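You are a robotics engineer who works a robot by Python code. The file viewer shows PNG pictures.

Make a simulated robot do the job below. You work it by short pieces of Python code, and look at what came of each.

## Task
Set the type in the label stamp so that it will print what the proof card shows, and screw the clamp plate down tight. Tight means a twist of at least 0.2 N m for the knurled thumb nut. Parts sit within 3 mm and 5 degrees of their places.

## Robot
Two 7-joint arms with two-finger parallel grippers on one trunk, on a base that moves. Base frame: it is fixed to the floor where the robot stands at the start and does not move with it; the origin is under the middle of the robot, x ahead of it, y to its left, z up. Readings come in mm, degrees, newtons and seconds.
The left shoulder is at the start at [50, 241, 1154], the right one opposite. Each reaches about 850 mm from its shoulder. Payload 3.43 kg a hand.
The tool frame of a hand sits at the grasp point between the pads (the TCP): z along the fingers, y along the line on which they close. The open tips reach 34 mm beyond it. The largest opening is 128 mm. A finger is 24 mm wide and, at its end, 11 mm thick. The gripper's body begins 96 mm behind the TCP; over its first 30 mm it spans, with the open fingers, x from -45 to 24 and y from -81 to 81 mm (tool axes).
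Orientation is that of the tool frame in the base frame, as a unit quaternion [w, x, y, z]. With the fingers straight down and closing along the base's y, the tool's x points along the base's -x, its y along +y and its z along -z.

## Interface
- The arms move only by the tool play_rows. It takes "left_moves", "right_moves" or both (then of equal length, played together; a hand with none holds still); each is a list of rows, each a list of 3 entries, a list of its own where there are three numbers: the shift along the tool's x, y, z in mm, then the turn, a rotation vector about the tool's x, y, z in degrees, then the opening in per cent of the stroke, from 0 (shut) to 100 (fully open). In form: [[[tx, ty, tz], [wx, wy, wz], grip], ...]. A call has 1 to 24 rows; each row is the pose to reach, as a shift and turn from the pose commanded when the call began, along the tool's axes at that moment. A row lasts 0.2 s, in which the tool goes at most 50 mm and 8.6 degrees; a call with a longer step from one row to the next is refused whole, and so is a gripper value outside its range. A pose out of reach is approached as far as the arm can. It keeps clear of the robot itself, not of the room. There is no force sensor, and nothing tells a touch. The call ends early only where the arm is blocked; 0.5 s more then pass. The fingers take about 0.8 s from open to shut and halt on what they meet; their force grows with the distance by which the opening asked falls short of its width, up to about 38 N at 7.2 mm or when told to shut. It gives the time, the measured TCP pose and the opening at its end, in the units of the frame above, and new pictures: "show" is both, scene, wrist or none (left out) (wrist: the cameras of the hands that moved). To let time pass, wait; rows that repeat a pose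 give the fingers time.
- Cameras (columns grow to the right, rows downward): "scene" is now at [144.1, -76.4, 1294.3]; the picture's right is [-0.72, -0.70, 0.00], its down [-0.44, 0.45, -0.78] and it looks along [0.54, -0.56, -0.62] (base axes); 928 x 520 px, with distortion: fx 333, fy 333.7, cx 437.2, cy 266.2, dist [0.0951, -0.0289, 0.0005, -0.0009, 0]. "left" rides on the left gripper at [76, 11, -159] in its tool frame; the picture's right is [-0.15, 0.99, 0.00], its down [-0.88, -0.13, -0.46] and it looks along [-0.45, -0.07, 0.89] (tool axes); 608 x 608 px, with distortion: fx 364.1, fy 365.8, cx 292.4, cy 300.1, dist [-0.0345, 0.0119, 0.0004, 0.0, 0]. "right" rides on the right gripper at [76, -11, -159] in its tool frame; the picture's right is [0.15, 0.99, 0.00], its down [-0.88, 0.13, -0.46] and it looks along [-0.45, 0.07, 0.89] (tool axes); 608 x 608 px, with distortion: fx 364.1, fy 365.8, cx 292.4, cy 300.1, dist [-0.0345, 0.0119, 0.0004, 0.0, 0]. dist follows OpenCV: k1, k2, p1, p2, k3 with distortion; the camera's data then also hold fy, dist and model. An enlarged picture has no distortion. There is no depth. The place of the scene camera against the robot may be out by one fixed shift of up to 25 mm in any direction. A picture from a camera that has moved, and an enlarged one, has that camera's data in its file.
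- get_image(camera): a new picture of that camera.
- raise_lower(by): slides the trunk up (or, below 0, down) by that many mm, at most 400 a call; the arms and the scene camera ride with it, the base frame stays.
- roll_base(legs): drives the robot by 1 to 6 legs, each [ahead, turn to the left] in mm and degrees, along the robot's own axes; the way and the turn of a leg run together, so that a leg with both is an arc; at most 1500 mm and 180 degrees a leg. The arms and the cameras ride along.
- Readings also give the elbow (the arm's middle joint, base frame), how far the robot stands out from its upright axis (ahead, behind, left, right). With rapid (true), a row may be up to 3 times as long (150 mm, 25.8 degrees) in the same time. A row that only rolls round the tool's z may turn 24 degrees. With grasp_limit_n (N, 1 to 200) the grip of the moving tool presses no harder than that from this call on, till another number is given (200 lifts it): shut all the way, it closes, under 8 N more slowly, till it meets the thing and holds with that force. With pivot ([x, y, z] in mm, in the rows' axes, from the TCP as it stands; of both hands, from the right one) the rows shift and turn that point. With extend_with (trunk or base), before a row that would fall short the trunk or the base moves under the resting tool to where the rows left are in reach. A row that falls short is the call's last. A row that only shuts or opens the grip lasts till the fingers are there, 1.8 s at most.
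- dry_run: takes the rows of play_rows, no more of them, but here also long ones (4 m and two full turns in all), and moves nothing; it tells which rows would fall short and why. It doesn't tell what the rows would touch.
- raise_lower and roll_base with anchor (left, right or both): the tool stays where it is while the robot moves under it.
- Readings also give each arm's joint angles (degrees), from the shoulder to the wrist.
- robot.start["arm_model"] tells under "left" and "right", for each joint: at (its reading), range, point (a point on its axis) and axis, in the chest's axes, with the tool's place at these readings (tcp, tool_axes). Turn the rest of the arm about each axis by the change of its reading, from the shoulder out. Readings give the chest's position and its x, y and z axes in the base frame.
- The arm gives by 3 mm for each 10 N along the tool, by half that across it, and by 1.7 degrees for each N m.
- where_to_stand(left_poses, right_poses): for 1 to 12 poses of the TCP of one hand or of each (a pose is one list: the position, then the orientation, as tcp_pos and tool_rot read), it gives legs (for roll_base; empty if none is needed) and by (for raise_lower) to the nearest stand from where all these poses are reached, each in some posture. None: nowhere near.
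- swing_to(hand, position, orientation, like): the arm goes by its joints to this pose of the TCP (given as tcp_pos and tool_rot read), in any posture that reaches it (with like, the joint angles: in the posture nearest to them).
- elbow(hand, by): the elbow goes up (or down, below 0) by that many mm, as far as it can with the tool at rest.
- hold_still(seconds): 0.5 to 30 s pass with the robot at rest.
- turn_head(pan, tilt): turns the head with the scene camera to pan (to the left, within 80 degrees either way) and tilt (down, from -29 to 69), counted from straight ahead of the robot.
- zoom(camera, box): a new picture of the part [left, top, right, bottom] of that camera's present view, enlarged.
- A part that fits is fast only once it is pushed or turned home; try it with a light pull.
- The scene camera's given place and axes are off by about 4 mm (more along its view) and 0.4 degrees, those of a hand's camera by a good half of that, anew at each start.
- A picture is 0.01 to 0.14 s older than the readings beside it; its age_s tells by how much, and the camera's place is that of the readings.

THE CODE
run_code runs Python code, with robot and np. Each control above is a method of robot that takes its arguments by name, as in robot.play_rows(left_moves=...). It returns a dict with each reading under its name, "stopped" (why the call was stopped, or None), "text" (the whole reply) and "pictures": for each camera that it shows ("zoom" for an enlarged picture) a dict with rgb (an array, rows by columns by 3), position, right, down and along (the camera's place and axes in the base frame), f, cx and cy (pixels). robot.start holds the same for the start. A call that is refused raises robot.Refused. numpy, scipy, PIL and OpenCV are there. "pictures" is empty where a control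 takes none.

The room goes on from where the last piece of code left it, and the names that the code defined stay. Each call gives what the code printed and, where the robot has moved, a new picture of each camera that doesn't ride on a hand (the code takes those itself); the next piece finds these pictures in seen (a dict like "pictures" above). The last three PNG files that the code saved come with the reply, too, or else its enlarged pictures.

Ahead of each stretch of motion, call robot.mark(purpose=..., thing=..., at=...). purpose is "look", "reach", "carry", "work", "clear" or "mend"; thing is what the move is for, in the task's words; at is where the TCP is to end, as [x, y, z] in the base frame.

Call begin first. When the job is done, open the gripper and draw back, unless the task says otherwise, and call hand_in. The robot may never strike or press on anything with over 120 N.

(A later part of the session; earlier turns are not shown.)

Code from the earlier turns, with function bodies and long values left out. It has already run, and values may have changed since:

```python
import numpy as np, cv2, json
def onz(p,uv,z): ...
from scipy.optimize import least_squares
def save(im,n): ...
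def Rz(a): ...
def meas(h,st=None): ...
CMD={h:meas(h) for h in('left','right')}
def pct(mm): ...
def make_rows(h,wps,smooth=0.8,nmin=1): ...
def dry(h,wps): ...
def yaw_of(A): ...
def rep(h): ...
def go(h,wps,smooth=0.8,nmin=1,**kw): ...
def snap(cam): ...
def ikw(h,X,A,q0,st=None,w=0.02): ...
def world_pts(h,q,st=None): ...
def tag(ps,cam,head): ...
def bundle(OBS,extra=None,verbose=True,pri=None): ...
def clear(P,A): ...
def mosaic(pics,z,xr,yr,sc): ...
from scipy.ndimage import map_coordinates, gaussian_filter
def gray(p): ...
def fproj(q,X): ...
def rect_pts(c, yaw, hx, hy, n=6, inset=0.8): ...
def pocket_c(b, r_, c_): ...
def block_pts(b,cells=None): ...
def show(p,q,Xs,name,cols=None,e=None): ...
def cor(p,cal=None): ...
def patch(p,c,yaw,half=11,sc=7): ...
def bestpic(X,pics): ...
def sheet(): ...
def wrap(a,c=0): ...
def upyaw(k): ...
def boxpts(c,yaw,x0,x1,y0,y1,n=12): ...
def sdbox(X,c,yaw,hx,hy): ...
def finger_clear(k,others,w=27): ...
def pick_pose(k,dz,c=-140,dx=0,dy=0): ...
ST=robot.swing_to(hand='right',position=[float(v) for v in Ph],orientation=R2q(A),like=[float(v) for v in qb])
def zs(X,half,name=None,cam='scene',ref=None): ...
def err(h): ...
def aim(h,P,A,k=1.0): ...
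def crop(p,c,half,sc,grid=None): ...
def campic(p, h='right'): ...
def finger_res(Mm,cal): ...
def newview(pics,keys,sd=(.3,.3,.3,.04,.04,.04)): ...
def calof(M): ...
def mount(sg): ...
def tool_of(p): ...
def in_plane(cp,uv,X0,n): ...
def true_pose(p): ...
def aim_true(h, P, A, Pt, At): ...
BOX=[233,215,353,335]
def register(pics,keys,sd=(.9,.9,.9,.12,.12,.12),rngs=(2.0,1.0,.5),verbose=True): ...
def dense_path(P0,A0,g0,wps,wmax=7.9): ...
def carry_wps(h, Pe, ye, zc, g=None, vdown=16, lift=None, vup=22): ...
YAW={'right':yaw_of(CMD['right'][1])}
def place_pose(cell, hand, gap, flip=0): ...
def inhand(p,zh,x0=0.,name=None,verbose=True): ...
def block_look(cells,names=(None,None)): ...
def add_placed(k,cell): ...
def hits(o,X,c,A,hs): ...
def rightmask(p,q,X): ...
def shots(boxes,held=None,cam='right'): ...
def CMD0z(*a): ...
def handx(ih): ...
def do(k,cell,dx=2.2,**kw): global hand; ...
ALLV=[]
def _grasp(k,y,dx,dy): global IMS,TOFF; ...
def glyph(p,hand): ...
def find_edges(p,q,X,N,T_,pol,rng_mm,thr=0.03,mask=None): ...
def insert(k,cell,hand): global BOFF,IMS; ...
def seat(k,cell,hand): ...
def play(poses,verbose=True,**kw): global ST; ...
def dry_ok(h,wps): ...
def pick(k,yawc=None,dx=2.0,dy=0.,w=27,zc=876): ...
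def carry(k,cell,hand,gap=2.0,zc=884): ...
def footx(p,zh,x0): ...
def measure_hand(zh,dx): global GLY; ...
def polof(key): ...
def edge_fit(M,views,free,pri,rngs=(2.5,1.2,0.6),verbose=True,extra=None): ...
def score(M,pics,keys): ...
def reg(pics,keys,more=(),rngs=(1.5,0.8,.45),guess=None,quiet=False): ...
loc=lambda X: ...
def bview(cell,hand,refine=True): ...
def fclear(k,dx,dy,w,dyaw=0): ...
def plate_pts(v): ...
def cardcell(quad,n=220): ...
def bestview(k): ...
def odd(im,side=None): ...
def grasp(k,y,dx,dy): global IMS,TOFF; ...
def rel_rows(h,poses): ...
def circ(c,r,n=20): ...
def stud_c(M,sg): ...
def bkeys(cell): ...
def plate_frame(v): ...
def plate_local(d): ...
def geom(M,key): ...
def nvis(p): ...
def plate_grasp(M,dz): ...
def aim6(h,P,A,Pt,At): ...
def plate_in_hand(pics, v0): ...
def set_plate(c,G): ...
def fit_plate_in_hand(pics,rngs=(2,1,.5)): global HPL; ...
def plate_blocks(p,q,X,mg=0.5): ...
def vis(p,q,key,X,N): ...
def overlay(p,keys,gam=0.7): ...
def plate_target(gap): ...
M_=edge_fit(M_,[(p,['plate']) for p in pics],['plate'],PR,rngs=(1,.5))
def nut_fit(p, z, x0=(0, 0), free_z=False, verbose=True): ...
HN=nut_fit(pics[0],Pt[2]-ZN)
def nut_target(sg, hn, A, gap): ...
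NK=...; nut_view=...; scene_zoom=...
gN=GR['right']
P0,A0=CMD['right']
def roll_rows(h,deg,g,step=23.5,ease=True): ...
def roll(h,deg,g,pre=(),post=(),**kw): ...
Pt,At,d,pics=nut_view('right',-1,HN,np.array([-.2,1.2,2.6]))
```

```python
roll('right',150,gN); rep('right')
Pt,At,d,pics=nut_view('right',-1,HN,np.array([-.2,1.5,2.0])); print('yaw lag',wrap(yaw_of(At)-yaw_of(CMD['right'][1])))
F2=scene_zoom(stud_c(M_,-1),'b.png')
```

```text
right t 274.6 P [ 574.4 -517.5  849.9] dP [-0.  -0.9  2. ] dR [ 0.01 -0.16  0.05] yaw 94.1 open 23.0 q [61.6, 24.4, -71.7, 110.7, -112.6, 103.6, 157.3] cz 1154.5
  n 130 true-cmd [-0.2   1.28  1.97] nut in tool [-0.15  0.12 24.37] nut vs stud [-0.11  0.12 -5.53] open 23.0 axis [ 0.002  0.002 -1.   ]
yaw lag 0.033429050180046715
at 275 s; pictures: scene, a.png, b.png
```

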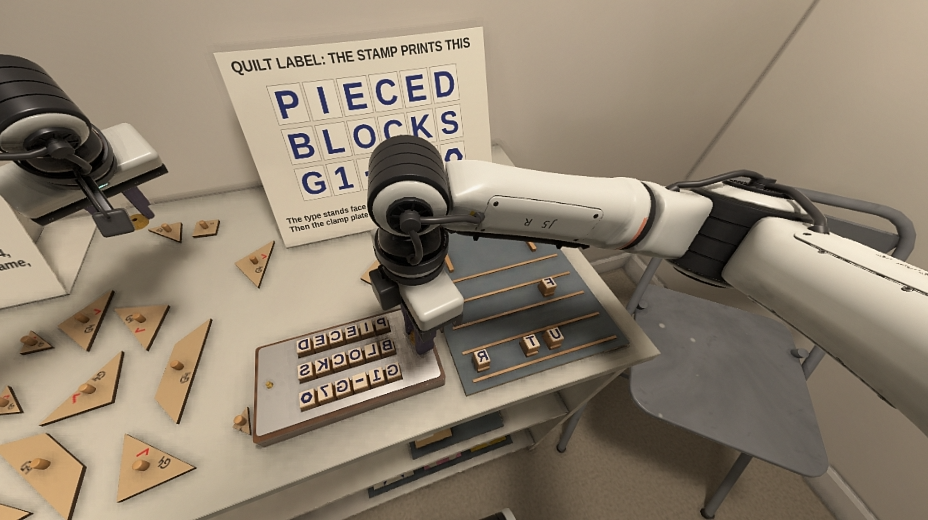

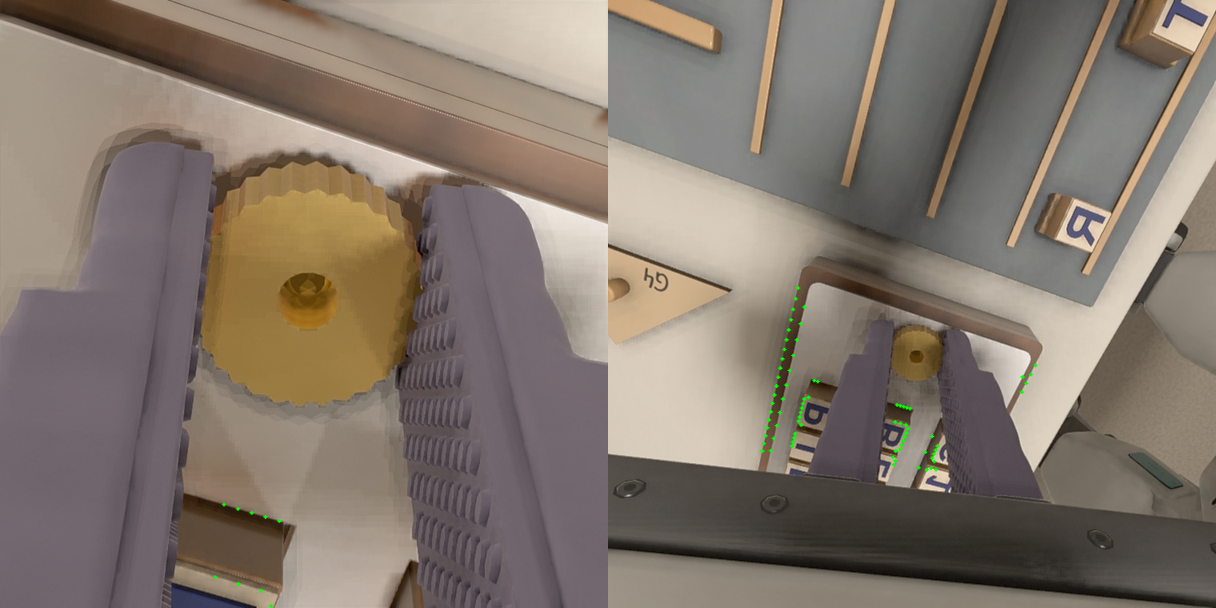

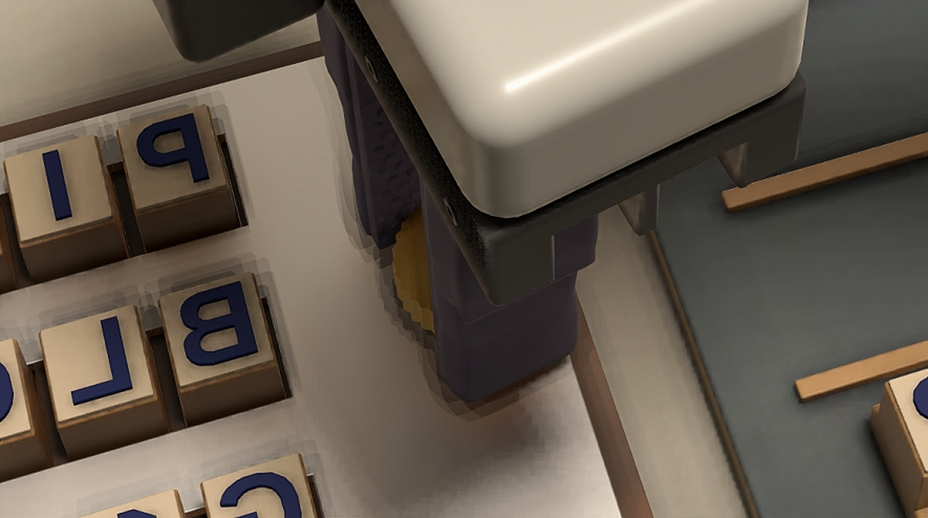

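```python
NOPEN=pct(32)
def stroke(h,deg,lift=0.,feed=1.3,force=10,back=None):
    back=deg if back is None else back
    P0,A0=CMD[h]; P1=P0+[0,0,lift]
    ps=[(P0,A0,NOPEN)]
    n=int(np.ceil((back-8)/23.8)); ps+=[(P1,A0@Rz(-8),NOPEN)]+[(P1,A0@Rz(-8-(back-8)*(i+1)/n),NOPEN) for i in range(n)]
    ps.append((P1,ps[-1][1],gN))
    r=robot.dry_run(**{h+'_moves':rel_rows(h,ps)})
    if 'fall short' in r['text']: print(r['text']); return False
    r=play({h:ps},verbose=False,grasp_limit_n=force); YAW[h]+=back
    if r['stopped']: return False
    print('  regripped, opening',ST[h+'_opening'],'j7',ST[h+'_joint angles'][6])
    return fwd(h,deg,feed)
def fwd(h,deg,feed):
    P1,A1=CMD[h]; P2=P1-[0,0,feed]; n=int(np.ceil((deg-8)/23.8))
    r=play({h:[(P2,A1@Rz(8),gN)]+[(P2,A1@Rz(8+(deg-8)*(i+1)/n),gN) for i in range(n)]},verbose=False); YAW[h]-=deg; rep(h)
    return not r['stopped']
def nut_height(h,sg,guess,name='a.png'):
    # the nut's top is on the stud's axis: its place in the picture gives its height
    pics=shots([BOX,[40,10,540,400],[150,110,440,400]],held=np.array([0,0,20.]),cam=h)
    Pt,At,n,per=reg(pics,NK,guess=guess,quiet=True); S_=stud_c(M_,sg)
    c=nut_fit(pics[0],24.5,verbose=False); cq=cor(campic(pics[0],h)); o=Pt+At@cq['position']; dv=At@(c-cq['position'])
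    t=((S_-o)[:2]@dv[:2])/(dv[:2]@dv[:2]); X=o+t*dv
    print('  n',n,'true-cmd',(Pt-CMD[h][0]).round(2),'TCP off axis',(Pt-S_)[:2].round(2),'TCP z %.2f'%Pt[2],'nut top z %.2f'%X[2],'miss %.2f'%np.linalg.norm((X-S_)[:2]),'nut in tool',c.round(2),'yaw lag %.2f'%wrap(yaw_of(At)-yaw_of(CMD[h][1])),'open',ST[h+'_opening'])
    save(np.hstack([overlay(pics[0],NK),overlay(pics[1],NK)]),name); return Pt,At,X,pics
nut_height('right',-1,np.array([-.2,1.3,2.0]))
if stroke('right',315,lift=2.3): Pt,At,X,pics=nut_height('right',-1,np.array([-.2,1.3,0]))
```

```text
n 130 true-cmd [-0.2   1.28  1.96] TCP off axis [-0.02 -0.08] TCP z 849.85 nut top z 825.82 miss 0.07 nut in tool [-0.21  0.11 24.5 ] yaw lag 0.03 open 23.0
  regripped, opening 23.6 j7 -152.1
right t 282.8 P [ 573.4 -516.1  848.3] dP [-1.   0.5 -0.6] dR [-0.16 -0.17  0.13] yaw 94.1 open 23.5 q [62.0, 24.3, -72.1, 110.8, -112.6, 103.6, 157.5] cz 1153.6
  n 138 true-cmd [-0.34  1.61  0.01] TCP off axis [-0.16  0.25] TCP z 848.90 nut top z 823.51 miss 0.15 nut in tool [ 0.57 -0.23 24.5 ] yaw lag 0.20 open 23.5
at 283 s; pictures: scene, a.png
```

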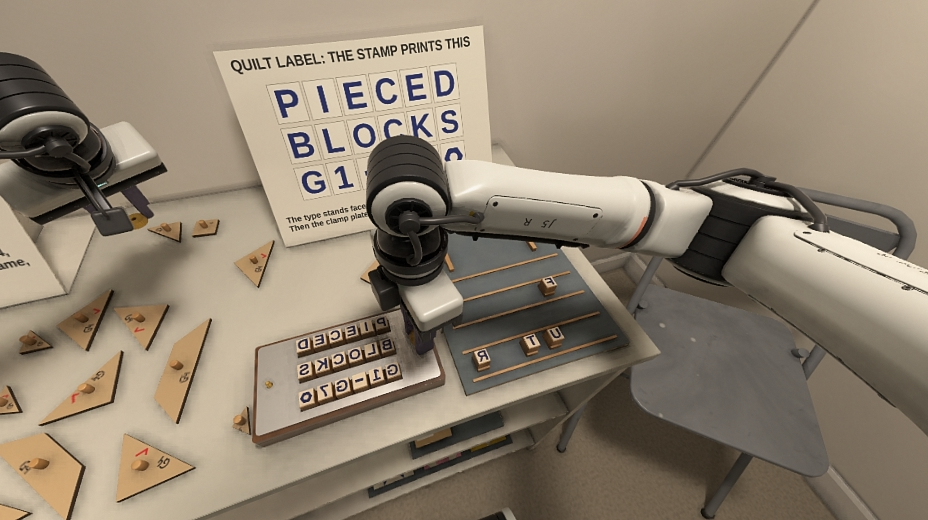

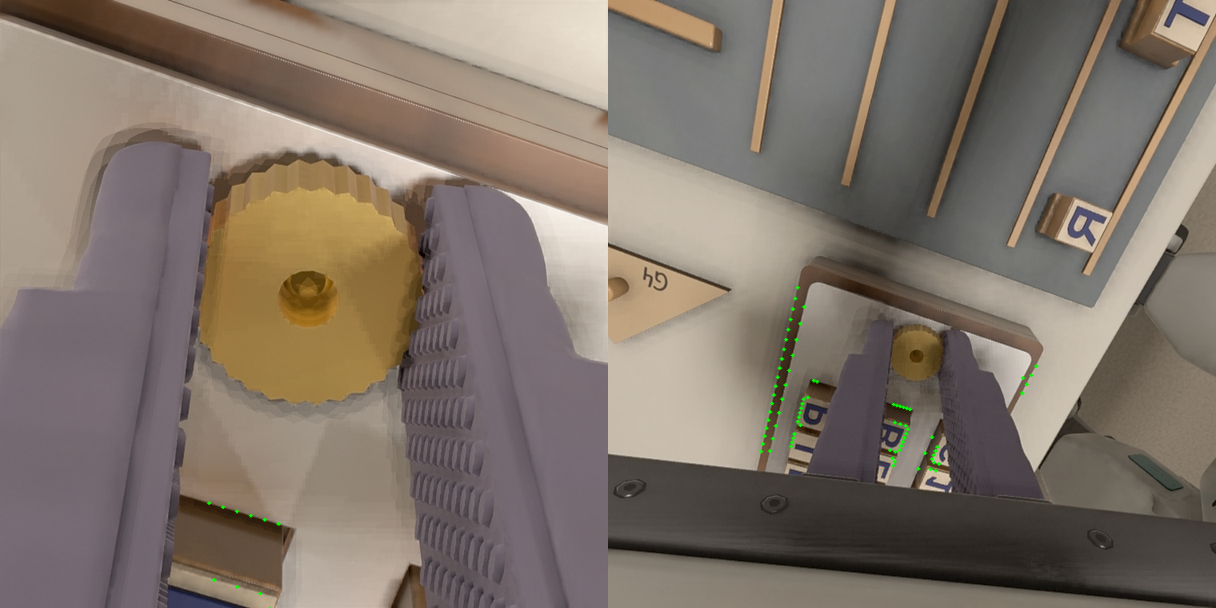

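```python
def nut_fit2(p,z,x0=(0,0)):
    # the knurled top's outline towards and away from the camera
    cq=cor(campic(p,p['cam'])); c=np.array([x0[0],x0[1],z],float); R_=12.7
    pp=dict(p); r_=p['rgb'].astype(float); pp['g']=gaussian_filter(np.log(r_[...,0]+8)-np.log(r_[...,2]+8),1.0)
    a=np.radians(np.linspace(132,228,60)); N=np.c_[np.cos(a),np.sin(a),0*a]; T_=np.c_[-N[:,1],N[:,0],0*a]
    for rg in (2,1):
        e,n,ok,_=find_edges(pp,cq,c+R_*N,N,T_,-1,rg,thr=0.01); W=onz(cq,e[ok],z)[:,:2]
        s_=least_squares(lambda v:np.linalg.norm(W-v,axis=1)-R_,c[:2],loss='soft_l1',f_scale=.4); c[:2]=s_.x
    return c
hist=[p for p,ks in ALLV if ks==NK and p['f']>1500]
print([nut_fit2(p,24.4).round(2).tolist() for p in hist])
if stroke('right',315,lift=0): Pt,At,X,pics=nut_height('right',-1,np.array([-.2,1.3,0])); print(nut_fit2(pics[0],24.4).round(2))
```

```text
[[-0.15, 0.11, 24.4], [-0.17, 0.12, 24.4], [-0.19, 0.13, 24.4], [-0.19, 0.13, 24.4], [-0.19, -0.06, 24.4], [-0.14, 0.09, 24.4], [-0.15, 0.09, 24.4], [0.0, 0.12, 24.4]]
  regripped, opening 23.6 j7 -152.5
right t 291.0 P [ 575.7 -517.5  846.7] dP [ 1.3 -0.9 -0.9] dR [ 0.24  0.09 -0.27] yaw 93.7 open 23.5 q [61.3, 24.4, -71.4, 110.7, -112.8, 103.7, 157.3] cz 1153.4
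  n 117 true-cmd [-0.11  1.04  0.14] TCP off axis [ 0.07 -0.32] TCP z 847.73 nut top z 822.64 miss 0.06 nut in tool [1.00e-02 5.00e-02 2.45e+01] yaw lag -0.15 open 23.5
[-0.62  0.17 24.4 ]
at 291 s; pictures: scene, a.png
```

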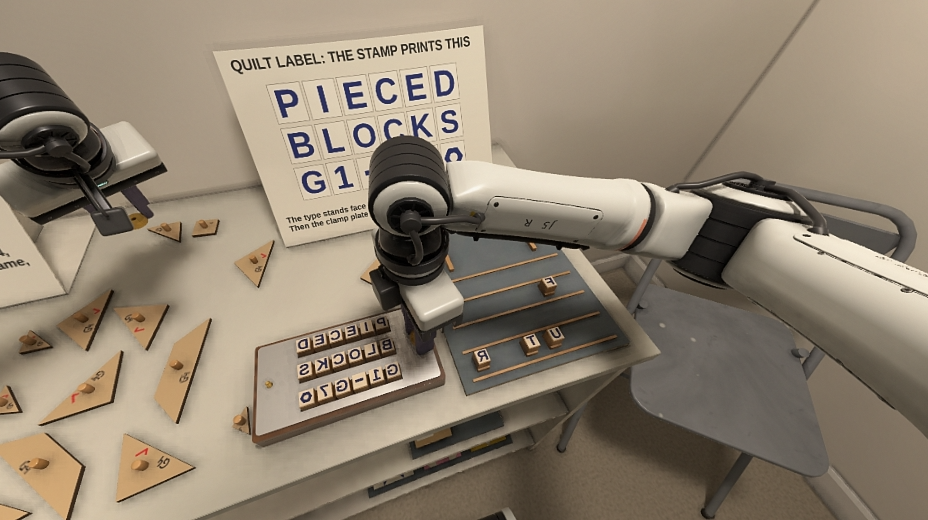

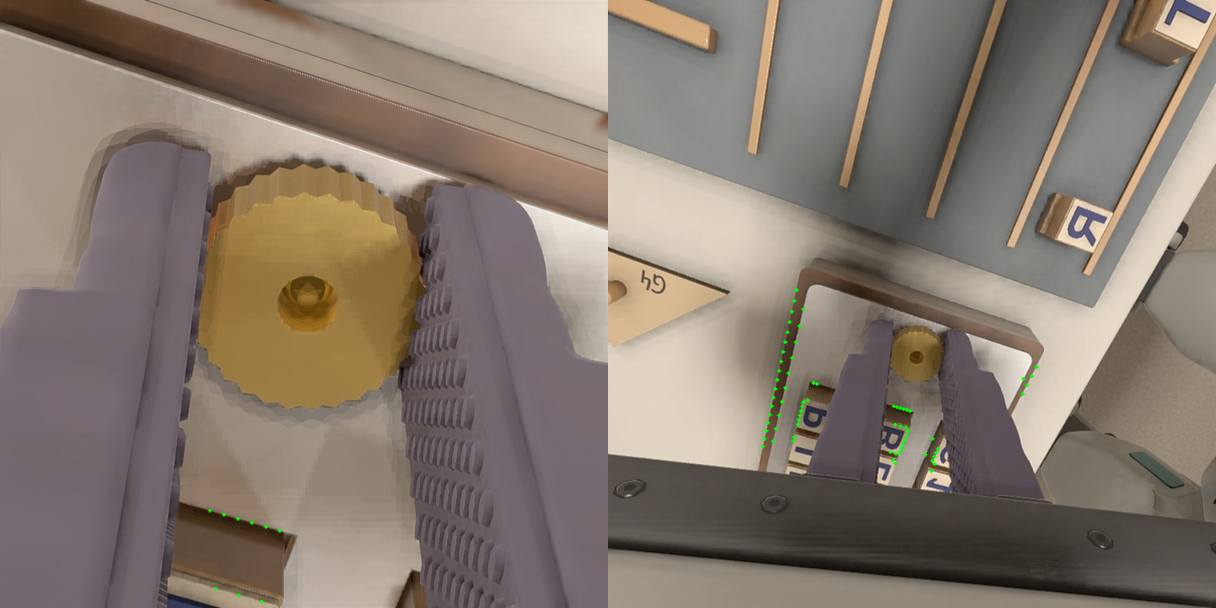

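```python
hist=[p for p,ks in ALLV if ks==NK and p['f']>1500]
def hole_tile(p,zs_=(3.15,)):
    c=nut_fit2(p,24.4); cq=cor(campic(p,p['cam'])); u=fproj(cq,c)[0]; x0,y0=int(u[0])-42,int(u[1])-42
    im=cv2.resize(p['rgb'][y0:y0+84,x0:x0+84],None,fx=4,fy=4,interpolation=cv2.INTER_CUBIC).astype(float); im=(255*np.clip((im-im.min())/(im.max()-im.min()),0,1)).astype(np.uint8)
    for dz in zs_:
        for v in fproj(cq,circ(c+[0,0,dz],2.0,24)[0]): cv2.circle(im,(int((v[0]-x0+.5)*4),int((v[1]-y0+.5)*4)),1,(0,255,0),-1)
    return im
T_=[hole_tile(hist[i],(dz,)) for i,dz in ((3,7.7),(4,7.0),(6,6.47),(7,5.16),(8,3.85),(8,3.15))]
save(np.vstack([np.hstack(T_[:3]),np.hstack(T_[3:])]),'a.png')
```

```text
at 291 s; pictures: a.png
```

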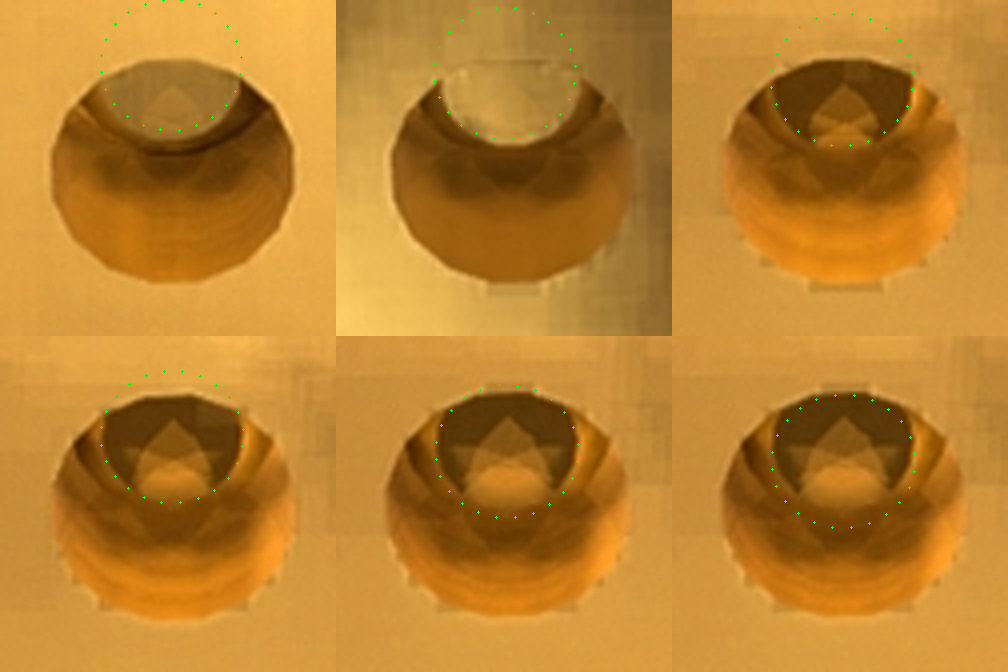

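```python
if stroke('right',315,lift=0,feed=0.5):
    Pt,At,X,pics=nut_height('right',-1,np.array([-.2,1.2,0])); print(nut_fit2(pics[0],24.4).round(2))
    save(np.hstack([hole_tile(hist[7],()),hole_tile(hist[8],()),hole_tile(pics[0],())]),'b.png'); hist.append(pics[0])
```

```text
regripped, opening 23.5 j7 -152.5
right t 299.3 P [ 575.4 -516.3  845.9] dP [ 1.   0.3 -1.2] dR [0.16 0.17 0.13] yaw 94.1 open 23.5 q [61.6, 24.6, -72.3, 110.4, -112.7, 102.8, 157.1] cz 1155.1
  n 124 true-cmd [-0.12  1.48 -0.52] TCP off axis [0.06 0.12] TCP z 846.57 nut top z 822.73 miss 0.07 nut in tool [-0.11 -0.   24.5 ] yaw lag 0.15 open 23.5
[-0.33  0.16 24.4 ]
at 299 s; pictures: scene, a.png, b.png
```

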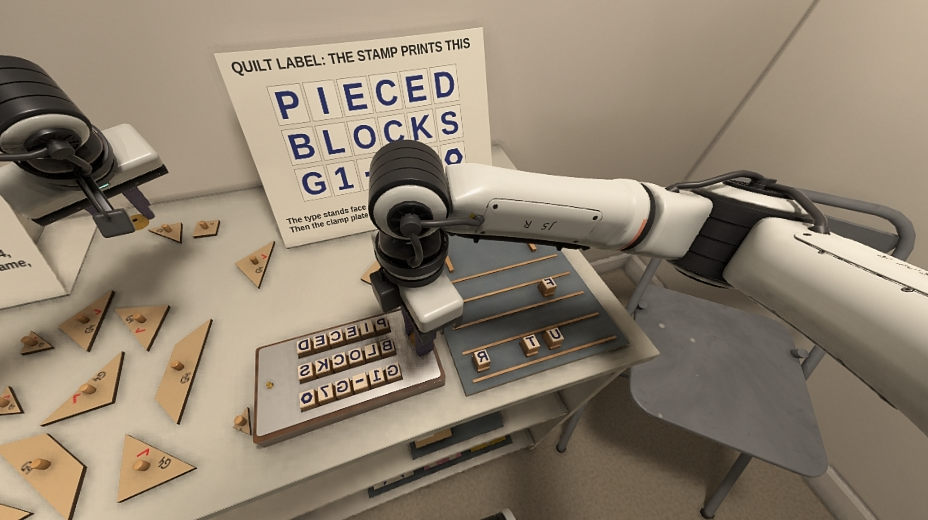

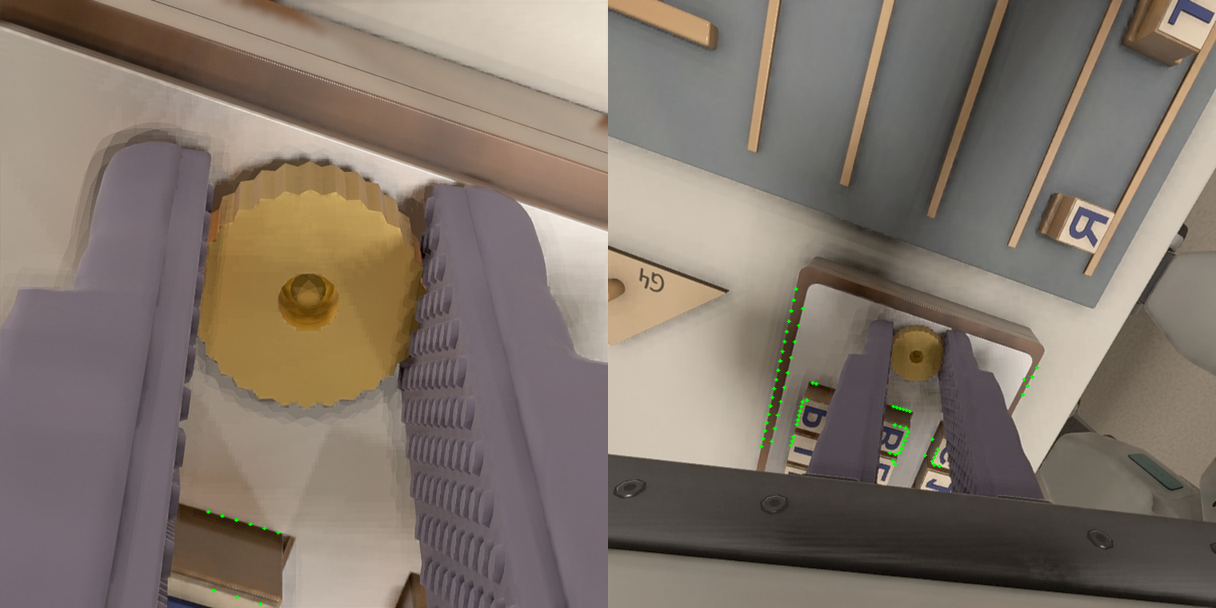

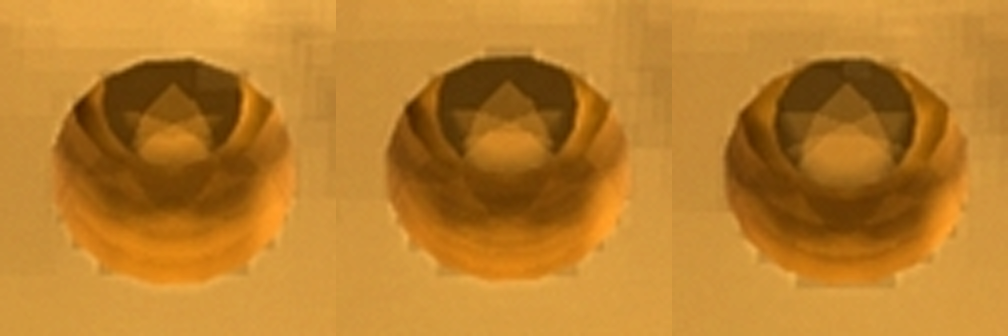

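```python
if stroke('right',315,lift=0.7,feed=0.6):
    Pt,At,X,pics=nut_height('right',-1,np.array([-.2,1.3,-.4])); print(nut_fit2(pics[0],24.4).round(2))
    save(np.hstack([hole_tile(hist[-2],()),hole_tile(hist[-1],()),hole_tile(pics[0],())]),'b.png'); hist.append(pics[0])
```

```text
regripped, opening 23.5 j7 -152.4
right t 307.8 P [ 574.1 -516.4  846.9] dP [-0.3  0.2 -0.3] dR [0.08 0.08 0.13] yaw 94.1 open 25.0 q [62.3, 24.6, -72.4, 110.6, -112.1, 103.0, 157.4] cz 1152.8
  n 125 true-cmd [-0.18  1.29  0.33] TCP off axis [ 0.   -0.07] TCP z 847.52 nut top z 822.80 miss 0.00 nut in tool [ 1.00e-02 -1.00e-02  2.45e+01] yaw lag 0.19 open 25.0
[ 0.11  0.06 24.4 ]
at 308 s; pictures: scene, a.png, b.png
```

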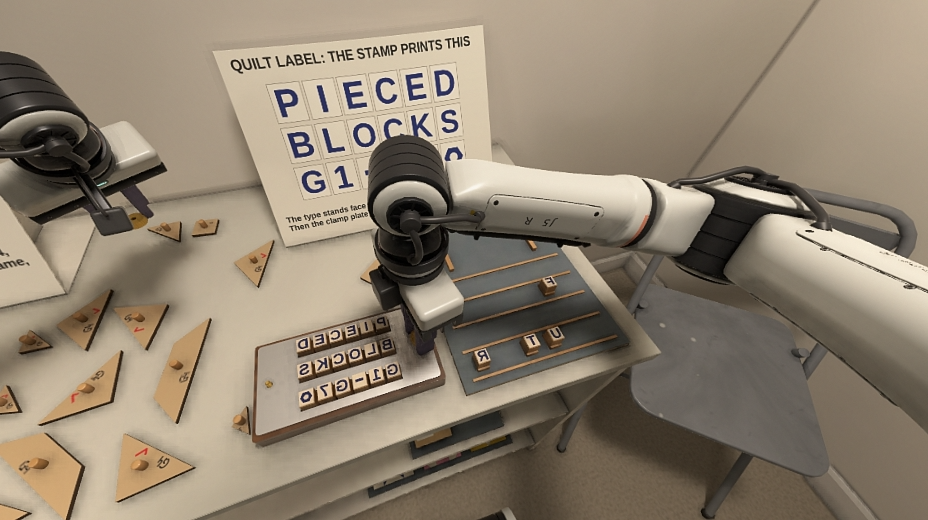

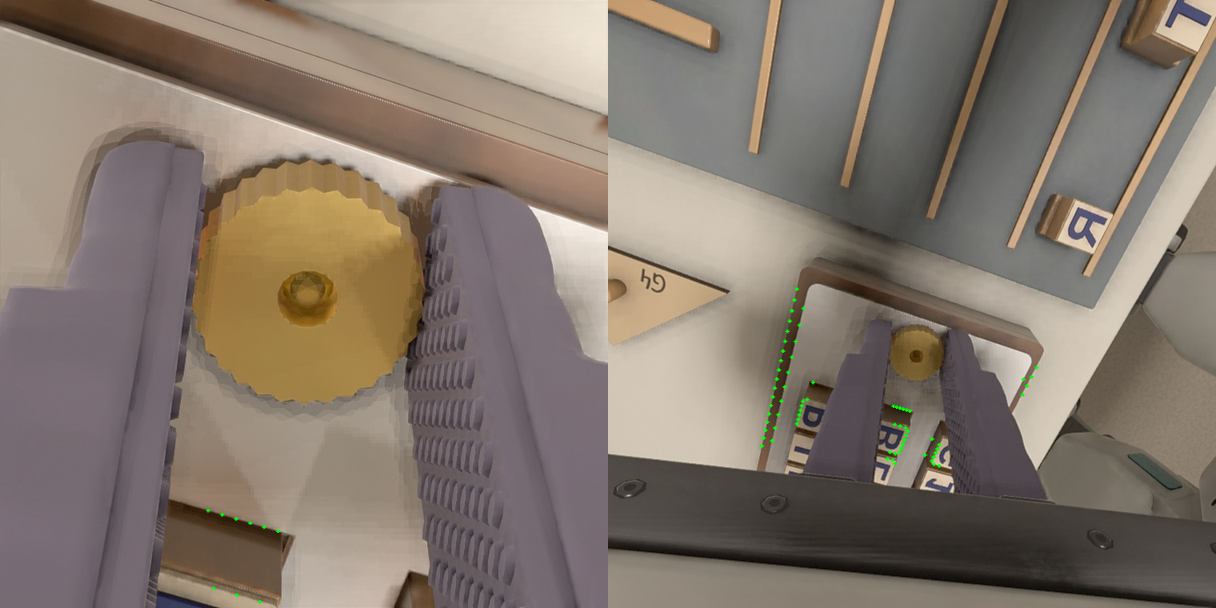

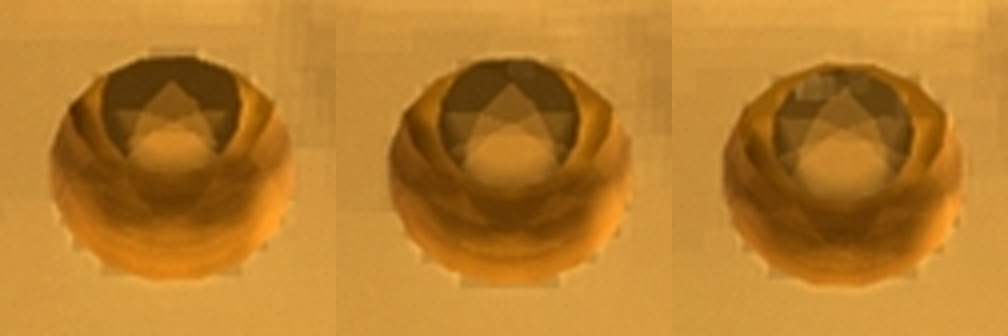

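```python
WB=[40,10,540,400]
def rel_motion(p1,p2,zplane):
    # how the tool moved between two pictures, from the still background; zplane: the background's depth in tool z
    g1,g2=[cv2.cvtColor(p['rgb'],cv2.COLOR_RGB2GRAY) for p in (p1,p2)]; h=p1['cam']; cq=cor(campic(p1,h))
    m=np.full(g1.shape,255,np.uint8)
    for pts_ in ([[15,-36,40],[15,36,40],[15,48,-96],[15,-48,-96]],[[24,-200,-96],[24,200,-96],[-10,200,-96],[-10,-200,-96]]):
        cv2.fillConvexPoly(m,fproj(cq,np.array(pts_,float)).round().astype(np.int32),0)
    m=cv2.erode(m,np.ones((25,25),np.uint8)); c=cv2.goodFeaturesToTrack(g1,150,0.03,8,mask=m,blockSize=7)
    c2,st,_=cv2.calcOpticalFlowPyrLK(g1,g2,c,None,winSize=(21,21),maxLevel=2); ok=st.ravel()>0
    a=onz(cq,c.reshape(-1,2)[ok],zplane)[:,:2]; b_=onz(cor(campic(p2,h)),c2.reshape(-1,2)[ok],zplane)[:,:2]; k=np.linalg.norm(a,axis=1)<150; a,b_=a[k],b_[k]
    f=lambda v:((1+v[3])*(b_@Rz(v[0])[:2,:2].T)+v[1:3]-a).ravel()
    s_=least_squares(f,np.zeros(4),loss='cauchy',f_scale=.08); return s_.x,len(a),np.median(np.abs(s_.fun))
def knurl(p,z=24.4):
    # the phase of the knurl on the far outline, in degrees about the tool's z
    c=nut_fit2(p,z); cq=cor(campic(p,p['cam'])); r_=p['rgb'].astype(float); g=gaussian_filter(np.log(r_[...,0]+8)-np.log(r_[...,2]+8),0.8)
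    a=np.radians(np.arange(132,228,.25)); u=fproj(cq,c+12.65*np.c_[np.cos(a),np.sin(a),0*a]); v=map_coordinates(g,u.T[::-1],order=1); v=(v-v.mean())*np.hanning(len(v))
    amp={n:np.sum(v*np.exp(-1j*n*a+1j*n*np.pi)) for n in range(24,41)}; n=max(amp,key=lambda k:abs(amp[k])); return n,-np.degrees(np.angle(amp[NT or n]))/(NT or n),abs(amp[n])
NT=0
print([np.round(knurl(p),2).tolist() for p in hist])
b1_=shots([BOX,WB]); P0,A0=CMD['right']
play({'right':[(P0,A0,NOPEN)]},verbose=False)
b2_=shots([BOX,WB]); x,n,md=rel_motion(b1_[1],b2_[1],50); print('spring-back',x.round(3),n,md.round(3),'-> twist %.2f Nm'%(x[0]/1.7), knurl(b1_[0]),knurl(b2_[0]))
save(np.hstack([b1_[0]['rgb'],b2_[0]['rgb']]),'a.png')
```

```text
[[30.0, -3.88, 29.22], [30.0, -3.82, 28.42], [30.0, -3.82, 28.21], [30.0, -3.88, 27.84], [30.0, -4.76, 20.03], [30.0, -4.0, 29.67], [30.0, -4.01, 29.51], [30.0, -0.98, 27.95], [30.0, 1.79, 29.25], [30.0, 4.48, 29.78], [30.0, 5.37, 28.57]]
spring-back [ 0.011  0.13  -0.132 -0.   ] 37 0.043 -> twist 0.01 Nm (30, np.float64(5.395114149579205), np.float64(28.85418374928798)) (30, np.float64(5.36634749110469), np.float64(27.94197926150349))
at 309 s; pictures: scene, a.png
```

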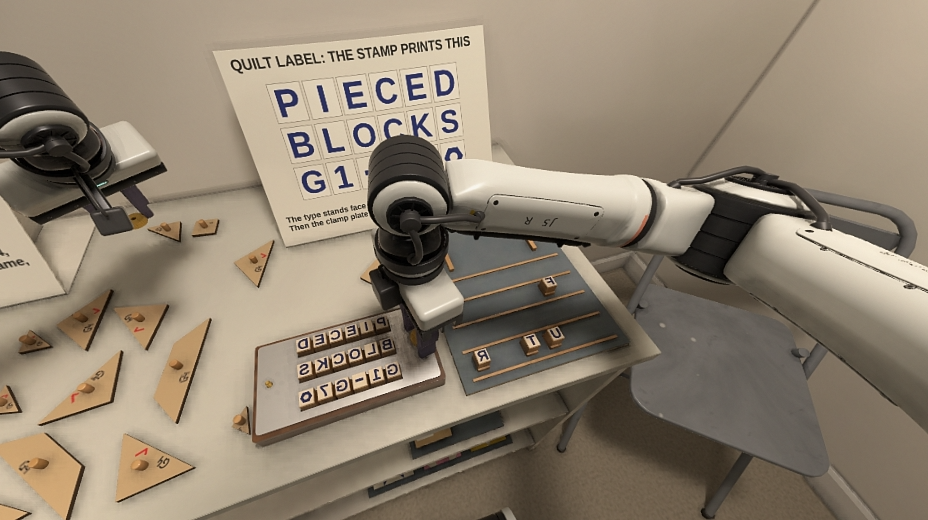

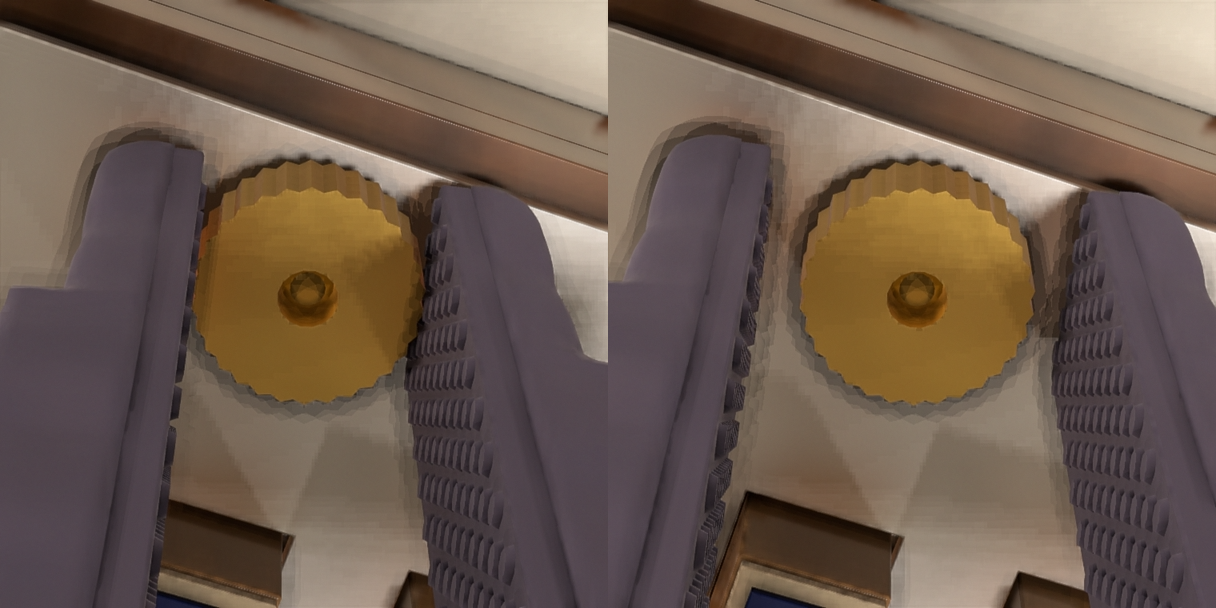

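```python
NT=30
def tight_look(h,sg,guess,name='a.png'):
    pics=shots([BOX,WB,[150,110,440,400]],held=np.array([0,0,20.]),cam=h)
    Pt,At,n,per=reg(pics,NK,guess=guess,quiet=True); ph=knurl(pics[0])[1]; yw=yaw_of(At)
    print('  n',n,'true-cmd',(Pt-CMD[h][0]).round(2),'z %.2f'%Pt[2],'hand yaw %.2f'%yw,'lag %.2f'%wrap(yw-yaw_of(CMD[h][1])),'read lag %.2f'%wrap(yaw_of(meas(h)[1])-yaw_of(CMD[h][1])),'knurl in hand %.2f'%ph,'nut angle (cw, mod 12) %.2f'%((ph-yw)%12),'open',ST[h+'_opening'],'reg yaw off %.2f'%M_[pics[0]['stand']][5])
    save(np.hstack([pics[0]['rgb'],overlay(pics[1],NK)]),name); return pics
robot.mark(purpose='work',thing='near thumb nut (tighten)',at=[float(v) for v in CMD['right'][0]])
tight_look('right',-1,np.array([-.2,1.3,0]))
ps=roll_rows('right',-94,NOPEN); play({'right':ps+[(ps[-1][0],ps[-1][1],gN)]},verbose=False,grasp_limit_n=28); YAW['right']+=94
tight_look('right',-1,np.array([-.2,1.3,0]))
roll('right',10,gN)
tight_look('right',-1,np.array([-.2,1.3,0]));
```

```text
n 156 true-cmd [0.04 1.32 0.15] z 847.34 hand yaw 94.17 lag 0.17 read lag 0.13 knurl in hand 5.34 nut angle (cw, mod 12) 7.16 open 34.3 reg yaw off -0.04
  n 502 true-cmd [-0.38  1.47  0.96] z 848.15 hand yaw -171.75 lag 0.25 read lag 0.26 knurl in hand 3.73 nut angle (cw, mod 12) 7.48 open 24.5 reg yaw off -0.04
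  n 462 true-cmd [-0.34  1.49  0.98] z 848.17 hand yaw 178.83 lag 0.83 read lag 0.62 knurl in hand 3.57 nut angle (cw, mod 12) 4.74 open 24.5 reg yaw off -0.07
at 311 s; pictures: scene, a.png
```

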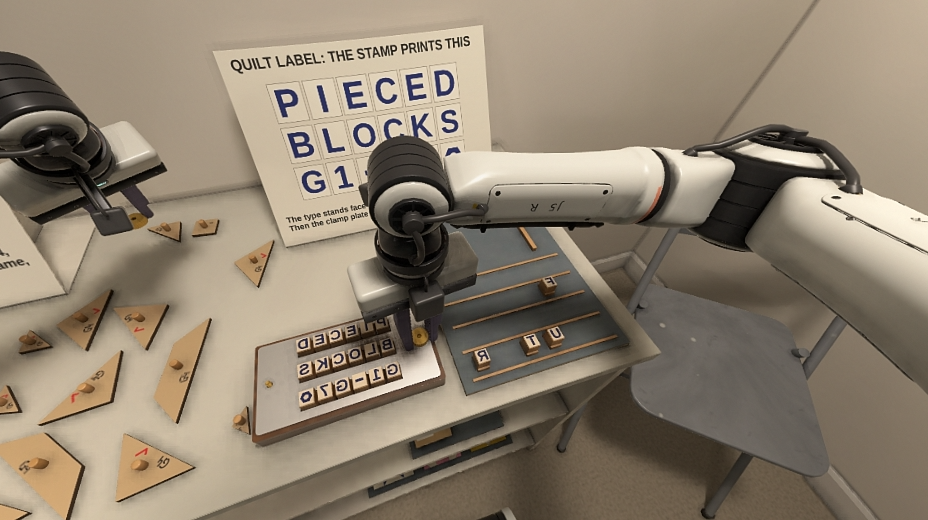

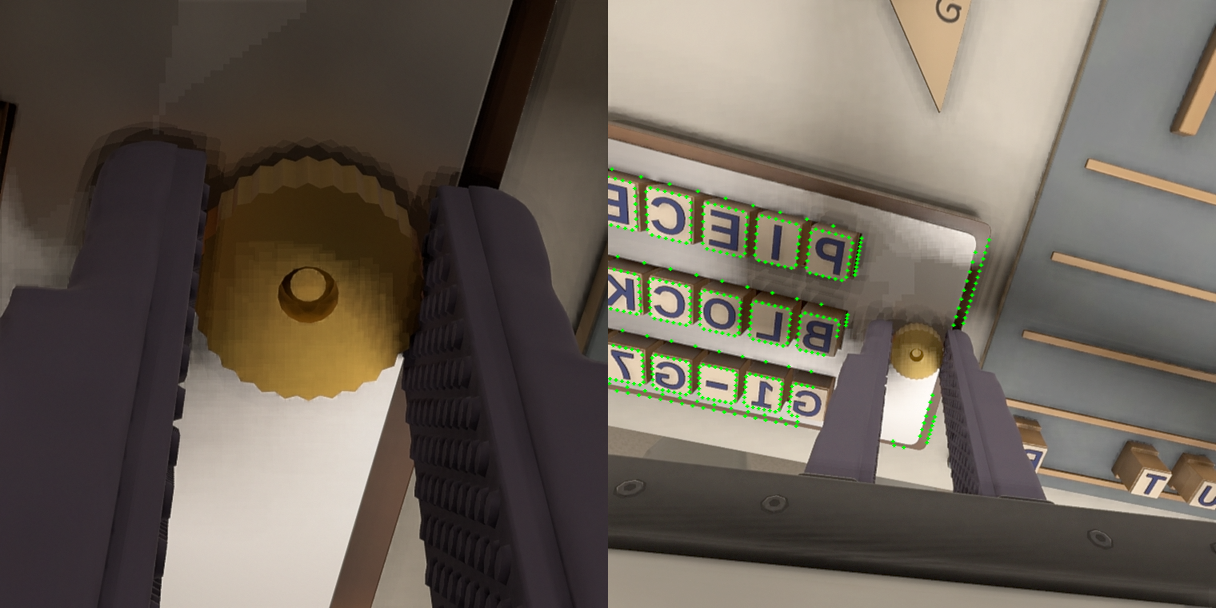

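```python
roll('right',10,gN)
tight_look('right',-1,np.array([-.3,1.5,1.0]));
```

```text
n 420 true-cmd [-0.02  1.41  0.78] z 847.97 hand yaw 168.14 lag 0.14 read lag -0.06 knurl in hand -2.89 nut angle (cw, mod 12) 8.97 open 24.9 reg yaw off 0.01
at 312 s; pictures: scene, a.png
```

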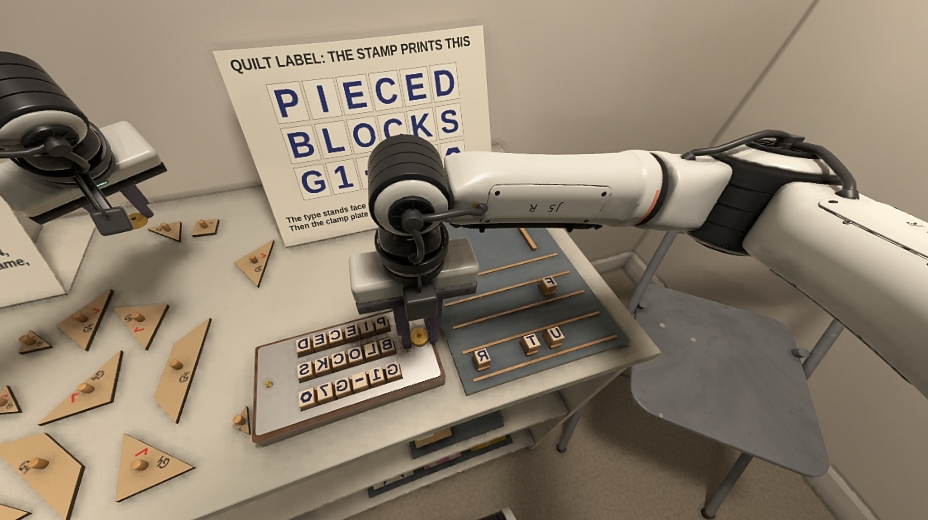

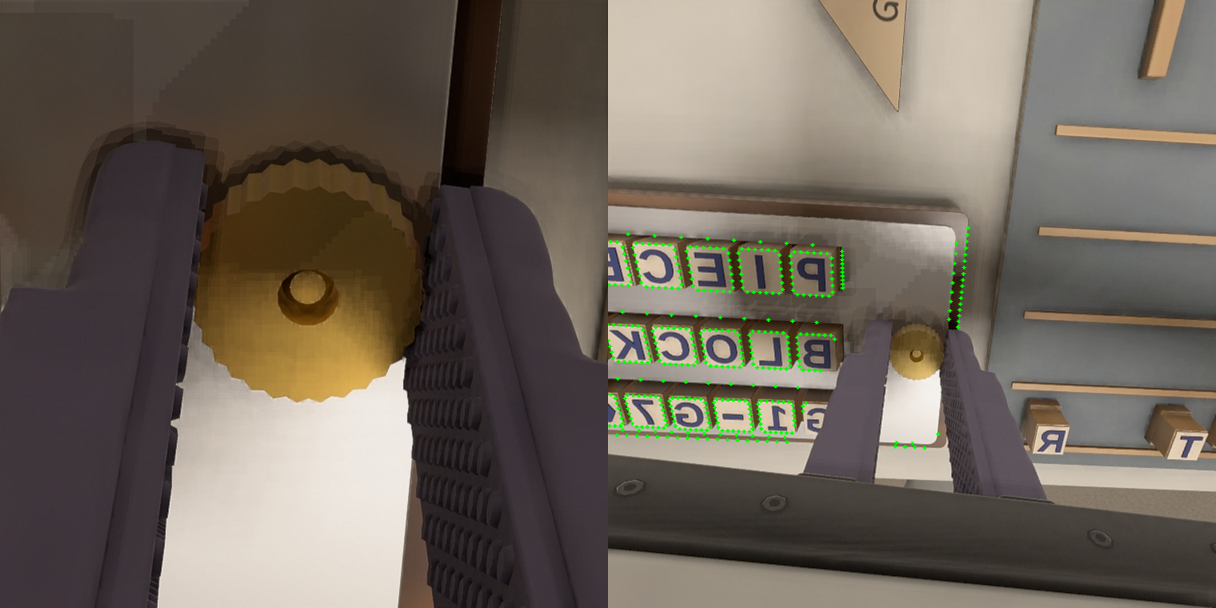

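```python
import inspect
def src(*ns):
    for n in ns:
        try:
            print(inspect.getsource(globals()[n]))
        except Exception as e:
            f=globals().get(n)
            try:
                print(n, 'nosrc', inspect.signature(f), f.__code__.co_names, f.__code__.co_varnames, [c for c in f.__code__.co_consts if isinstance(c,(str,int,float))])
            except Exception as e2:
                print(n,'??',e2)
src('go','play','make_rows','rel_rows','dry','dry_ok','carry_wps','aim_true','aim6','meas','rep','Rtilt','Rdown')
```

```text
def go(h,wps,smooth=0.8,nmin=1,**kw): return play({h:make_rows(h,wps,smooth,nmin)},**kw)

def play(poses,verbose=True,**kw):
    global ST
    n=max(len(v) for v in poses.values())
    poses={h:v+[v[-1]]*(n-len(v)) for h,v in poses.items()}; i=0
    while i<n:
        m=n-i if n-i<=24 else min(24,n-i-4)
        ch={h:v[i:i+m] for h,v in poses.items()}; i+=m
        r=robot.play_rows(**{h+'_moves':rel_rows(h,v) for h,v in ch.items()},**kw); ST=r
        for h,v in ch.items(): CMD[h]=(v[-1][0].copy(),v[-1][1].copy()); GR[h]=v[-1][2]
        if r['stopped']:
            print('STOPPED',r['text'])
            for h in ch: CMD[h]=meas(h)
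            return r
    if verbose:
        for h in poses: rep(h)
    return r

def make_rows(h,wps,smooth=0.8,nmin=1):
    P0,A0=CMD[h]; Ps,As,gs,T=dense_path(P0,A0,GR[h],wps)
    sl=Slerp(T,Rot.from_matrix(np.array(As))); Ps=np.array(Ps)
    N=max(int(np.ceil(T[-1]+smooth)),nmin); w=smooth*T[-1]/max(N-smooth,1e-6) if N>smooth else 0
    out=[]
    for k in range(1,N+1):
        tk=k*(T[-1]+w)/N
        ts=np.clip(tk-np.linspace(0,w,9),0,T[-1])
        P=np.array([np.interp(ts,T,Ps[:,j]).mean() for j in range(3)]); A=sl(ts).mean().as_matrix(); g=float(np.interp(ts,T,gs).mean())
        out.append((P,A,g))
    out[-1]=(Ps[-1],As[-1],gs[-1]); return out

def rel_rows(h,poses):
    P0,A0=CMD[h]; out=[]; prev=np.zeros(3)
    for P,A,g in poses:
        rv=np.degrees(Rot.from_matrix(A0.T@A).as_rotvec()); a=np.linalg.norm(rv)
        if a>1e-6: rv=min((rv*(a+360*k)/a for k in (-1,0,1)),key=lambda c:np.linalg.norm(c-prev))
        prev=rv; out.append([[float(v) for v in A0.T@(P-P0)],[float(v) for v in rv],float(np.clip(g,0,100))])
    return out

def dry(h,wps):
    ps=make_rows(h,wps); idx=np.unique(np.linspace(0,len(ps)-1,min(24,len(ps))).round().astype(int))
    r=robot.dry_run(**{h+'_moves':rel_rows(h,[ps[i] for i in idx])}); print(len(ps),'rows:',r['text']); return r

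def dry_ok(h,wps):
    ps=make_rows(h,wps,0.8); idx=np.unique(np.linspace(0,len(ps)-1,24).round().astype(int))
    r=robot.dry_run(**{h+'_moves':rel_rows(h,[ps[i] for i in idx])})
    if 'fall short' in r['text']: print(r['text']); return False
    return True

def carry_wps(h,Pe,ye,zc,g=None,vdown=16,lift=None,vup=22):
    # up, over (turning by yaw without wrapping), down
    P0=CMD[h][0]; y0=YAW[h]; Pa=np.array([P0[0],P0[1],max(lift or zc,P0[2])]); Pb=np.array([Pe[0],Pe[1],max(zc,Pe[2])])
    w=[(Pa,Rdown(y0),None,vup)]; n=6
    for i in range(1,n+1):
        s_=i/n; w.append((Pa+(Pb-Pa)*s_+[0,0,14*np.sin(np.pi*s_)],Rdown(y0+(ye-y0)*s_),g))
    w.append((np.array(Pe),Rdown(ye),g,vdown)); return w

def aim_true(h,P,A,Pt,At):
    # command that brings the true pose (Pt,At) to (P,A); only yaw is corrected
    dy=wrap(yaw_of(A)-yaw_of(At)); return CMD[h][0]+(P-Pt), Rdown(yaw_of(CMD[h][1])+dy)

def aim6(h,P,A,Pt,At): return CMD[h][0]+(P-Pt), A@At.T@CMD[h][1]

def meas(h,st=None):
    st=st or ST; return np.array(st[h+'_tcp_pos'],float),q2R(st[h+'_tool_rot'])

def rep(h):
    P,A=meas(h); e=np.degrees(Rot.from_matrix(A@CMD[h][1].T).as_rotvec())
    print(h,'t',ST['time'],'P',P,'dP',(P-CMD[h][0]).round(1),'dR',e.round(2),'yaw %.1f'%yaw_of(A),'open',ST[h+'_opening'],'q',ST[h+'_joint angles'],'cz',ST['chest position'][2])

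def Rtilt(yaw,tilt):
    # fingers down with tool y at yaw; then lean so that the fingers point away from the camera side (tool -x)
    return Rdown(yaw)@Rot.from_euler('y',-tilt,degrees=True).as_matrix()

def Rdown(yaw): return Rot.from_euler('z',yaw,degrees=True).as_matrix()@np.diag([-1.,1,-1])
at 312 s; pictures: none, as the robot has not moved
```

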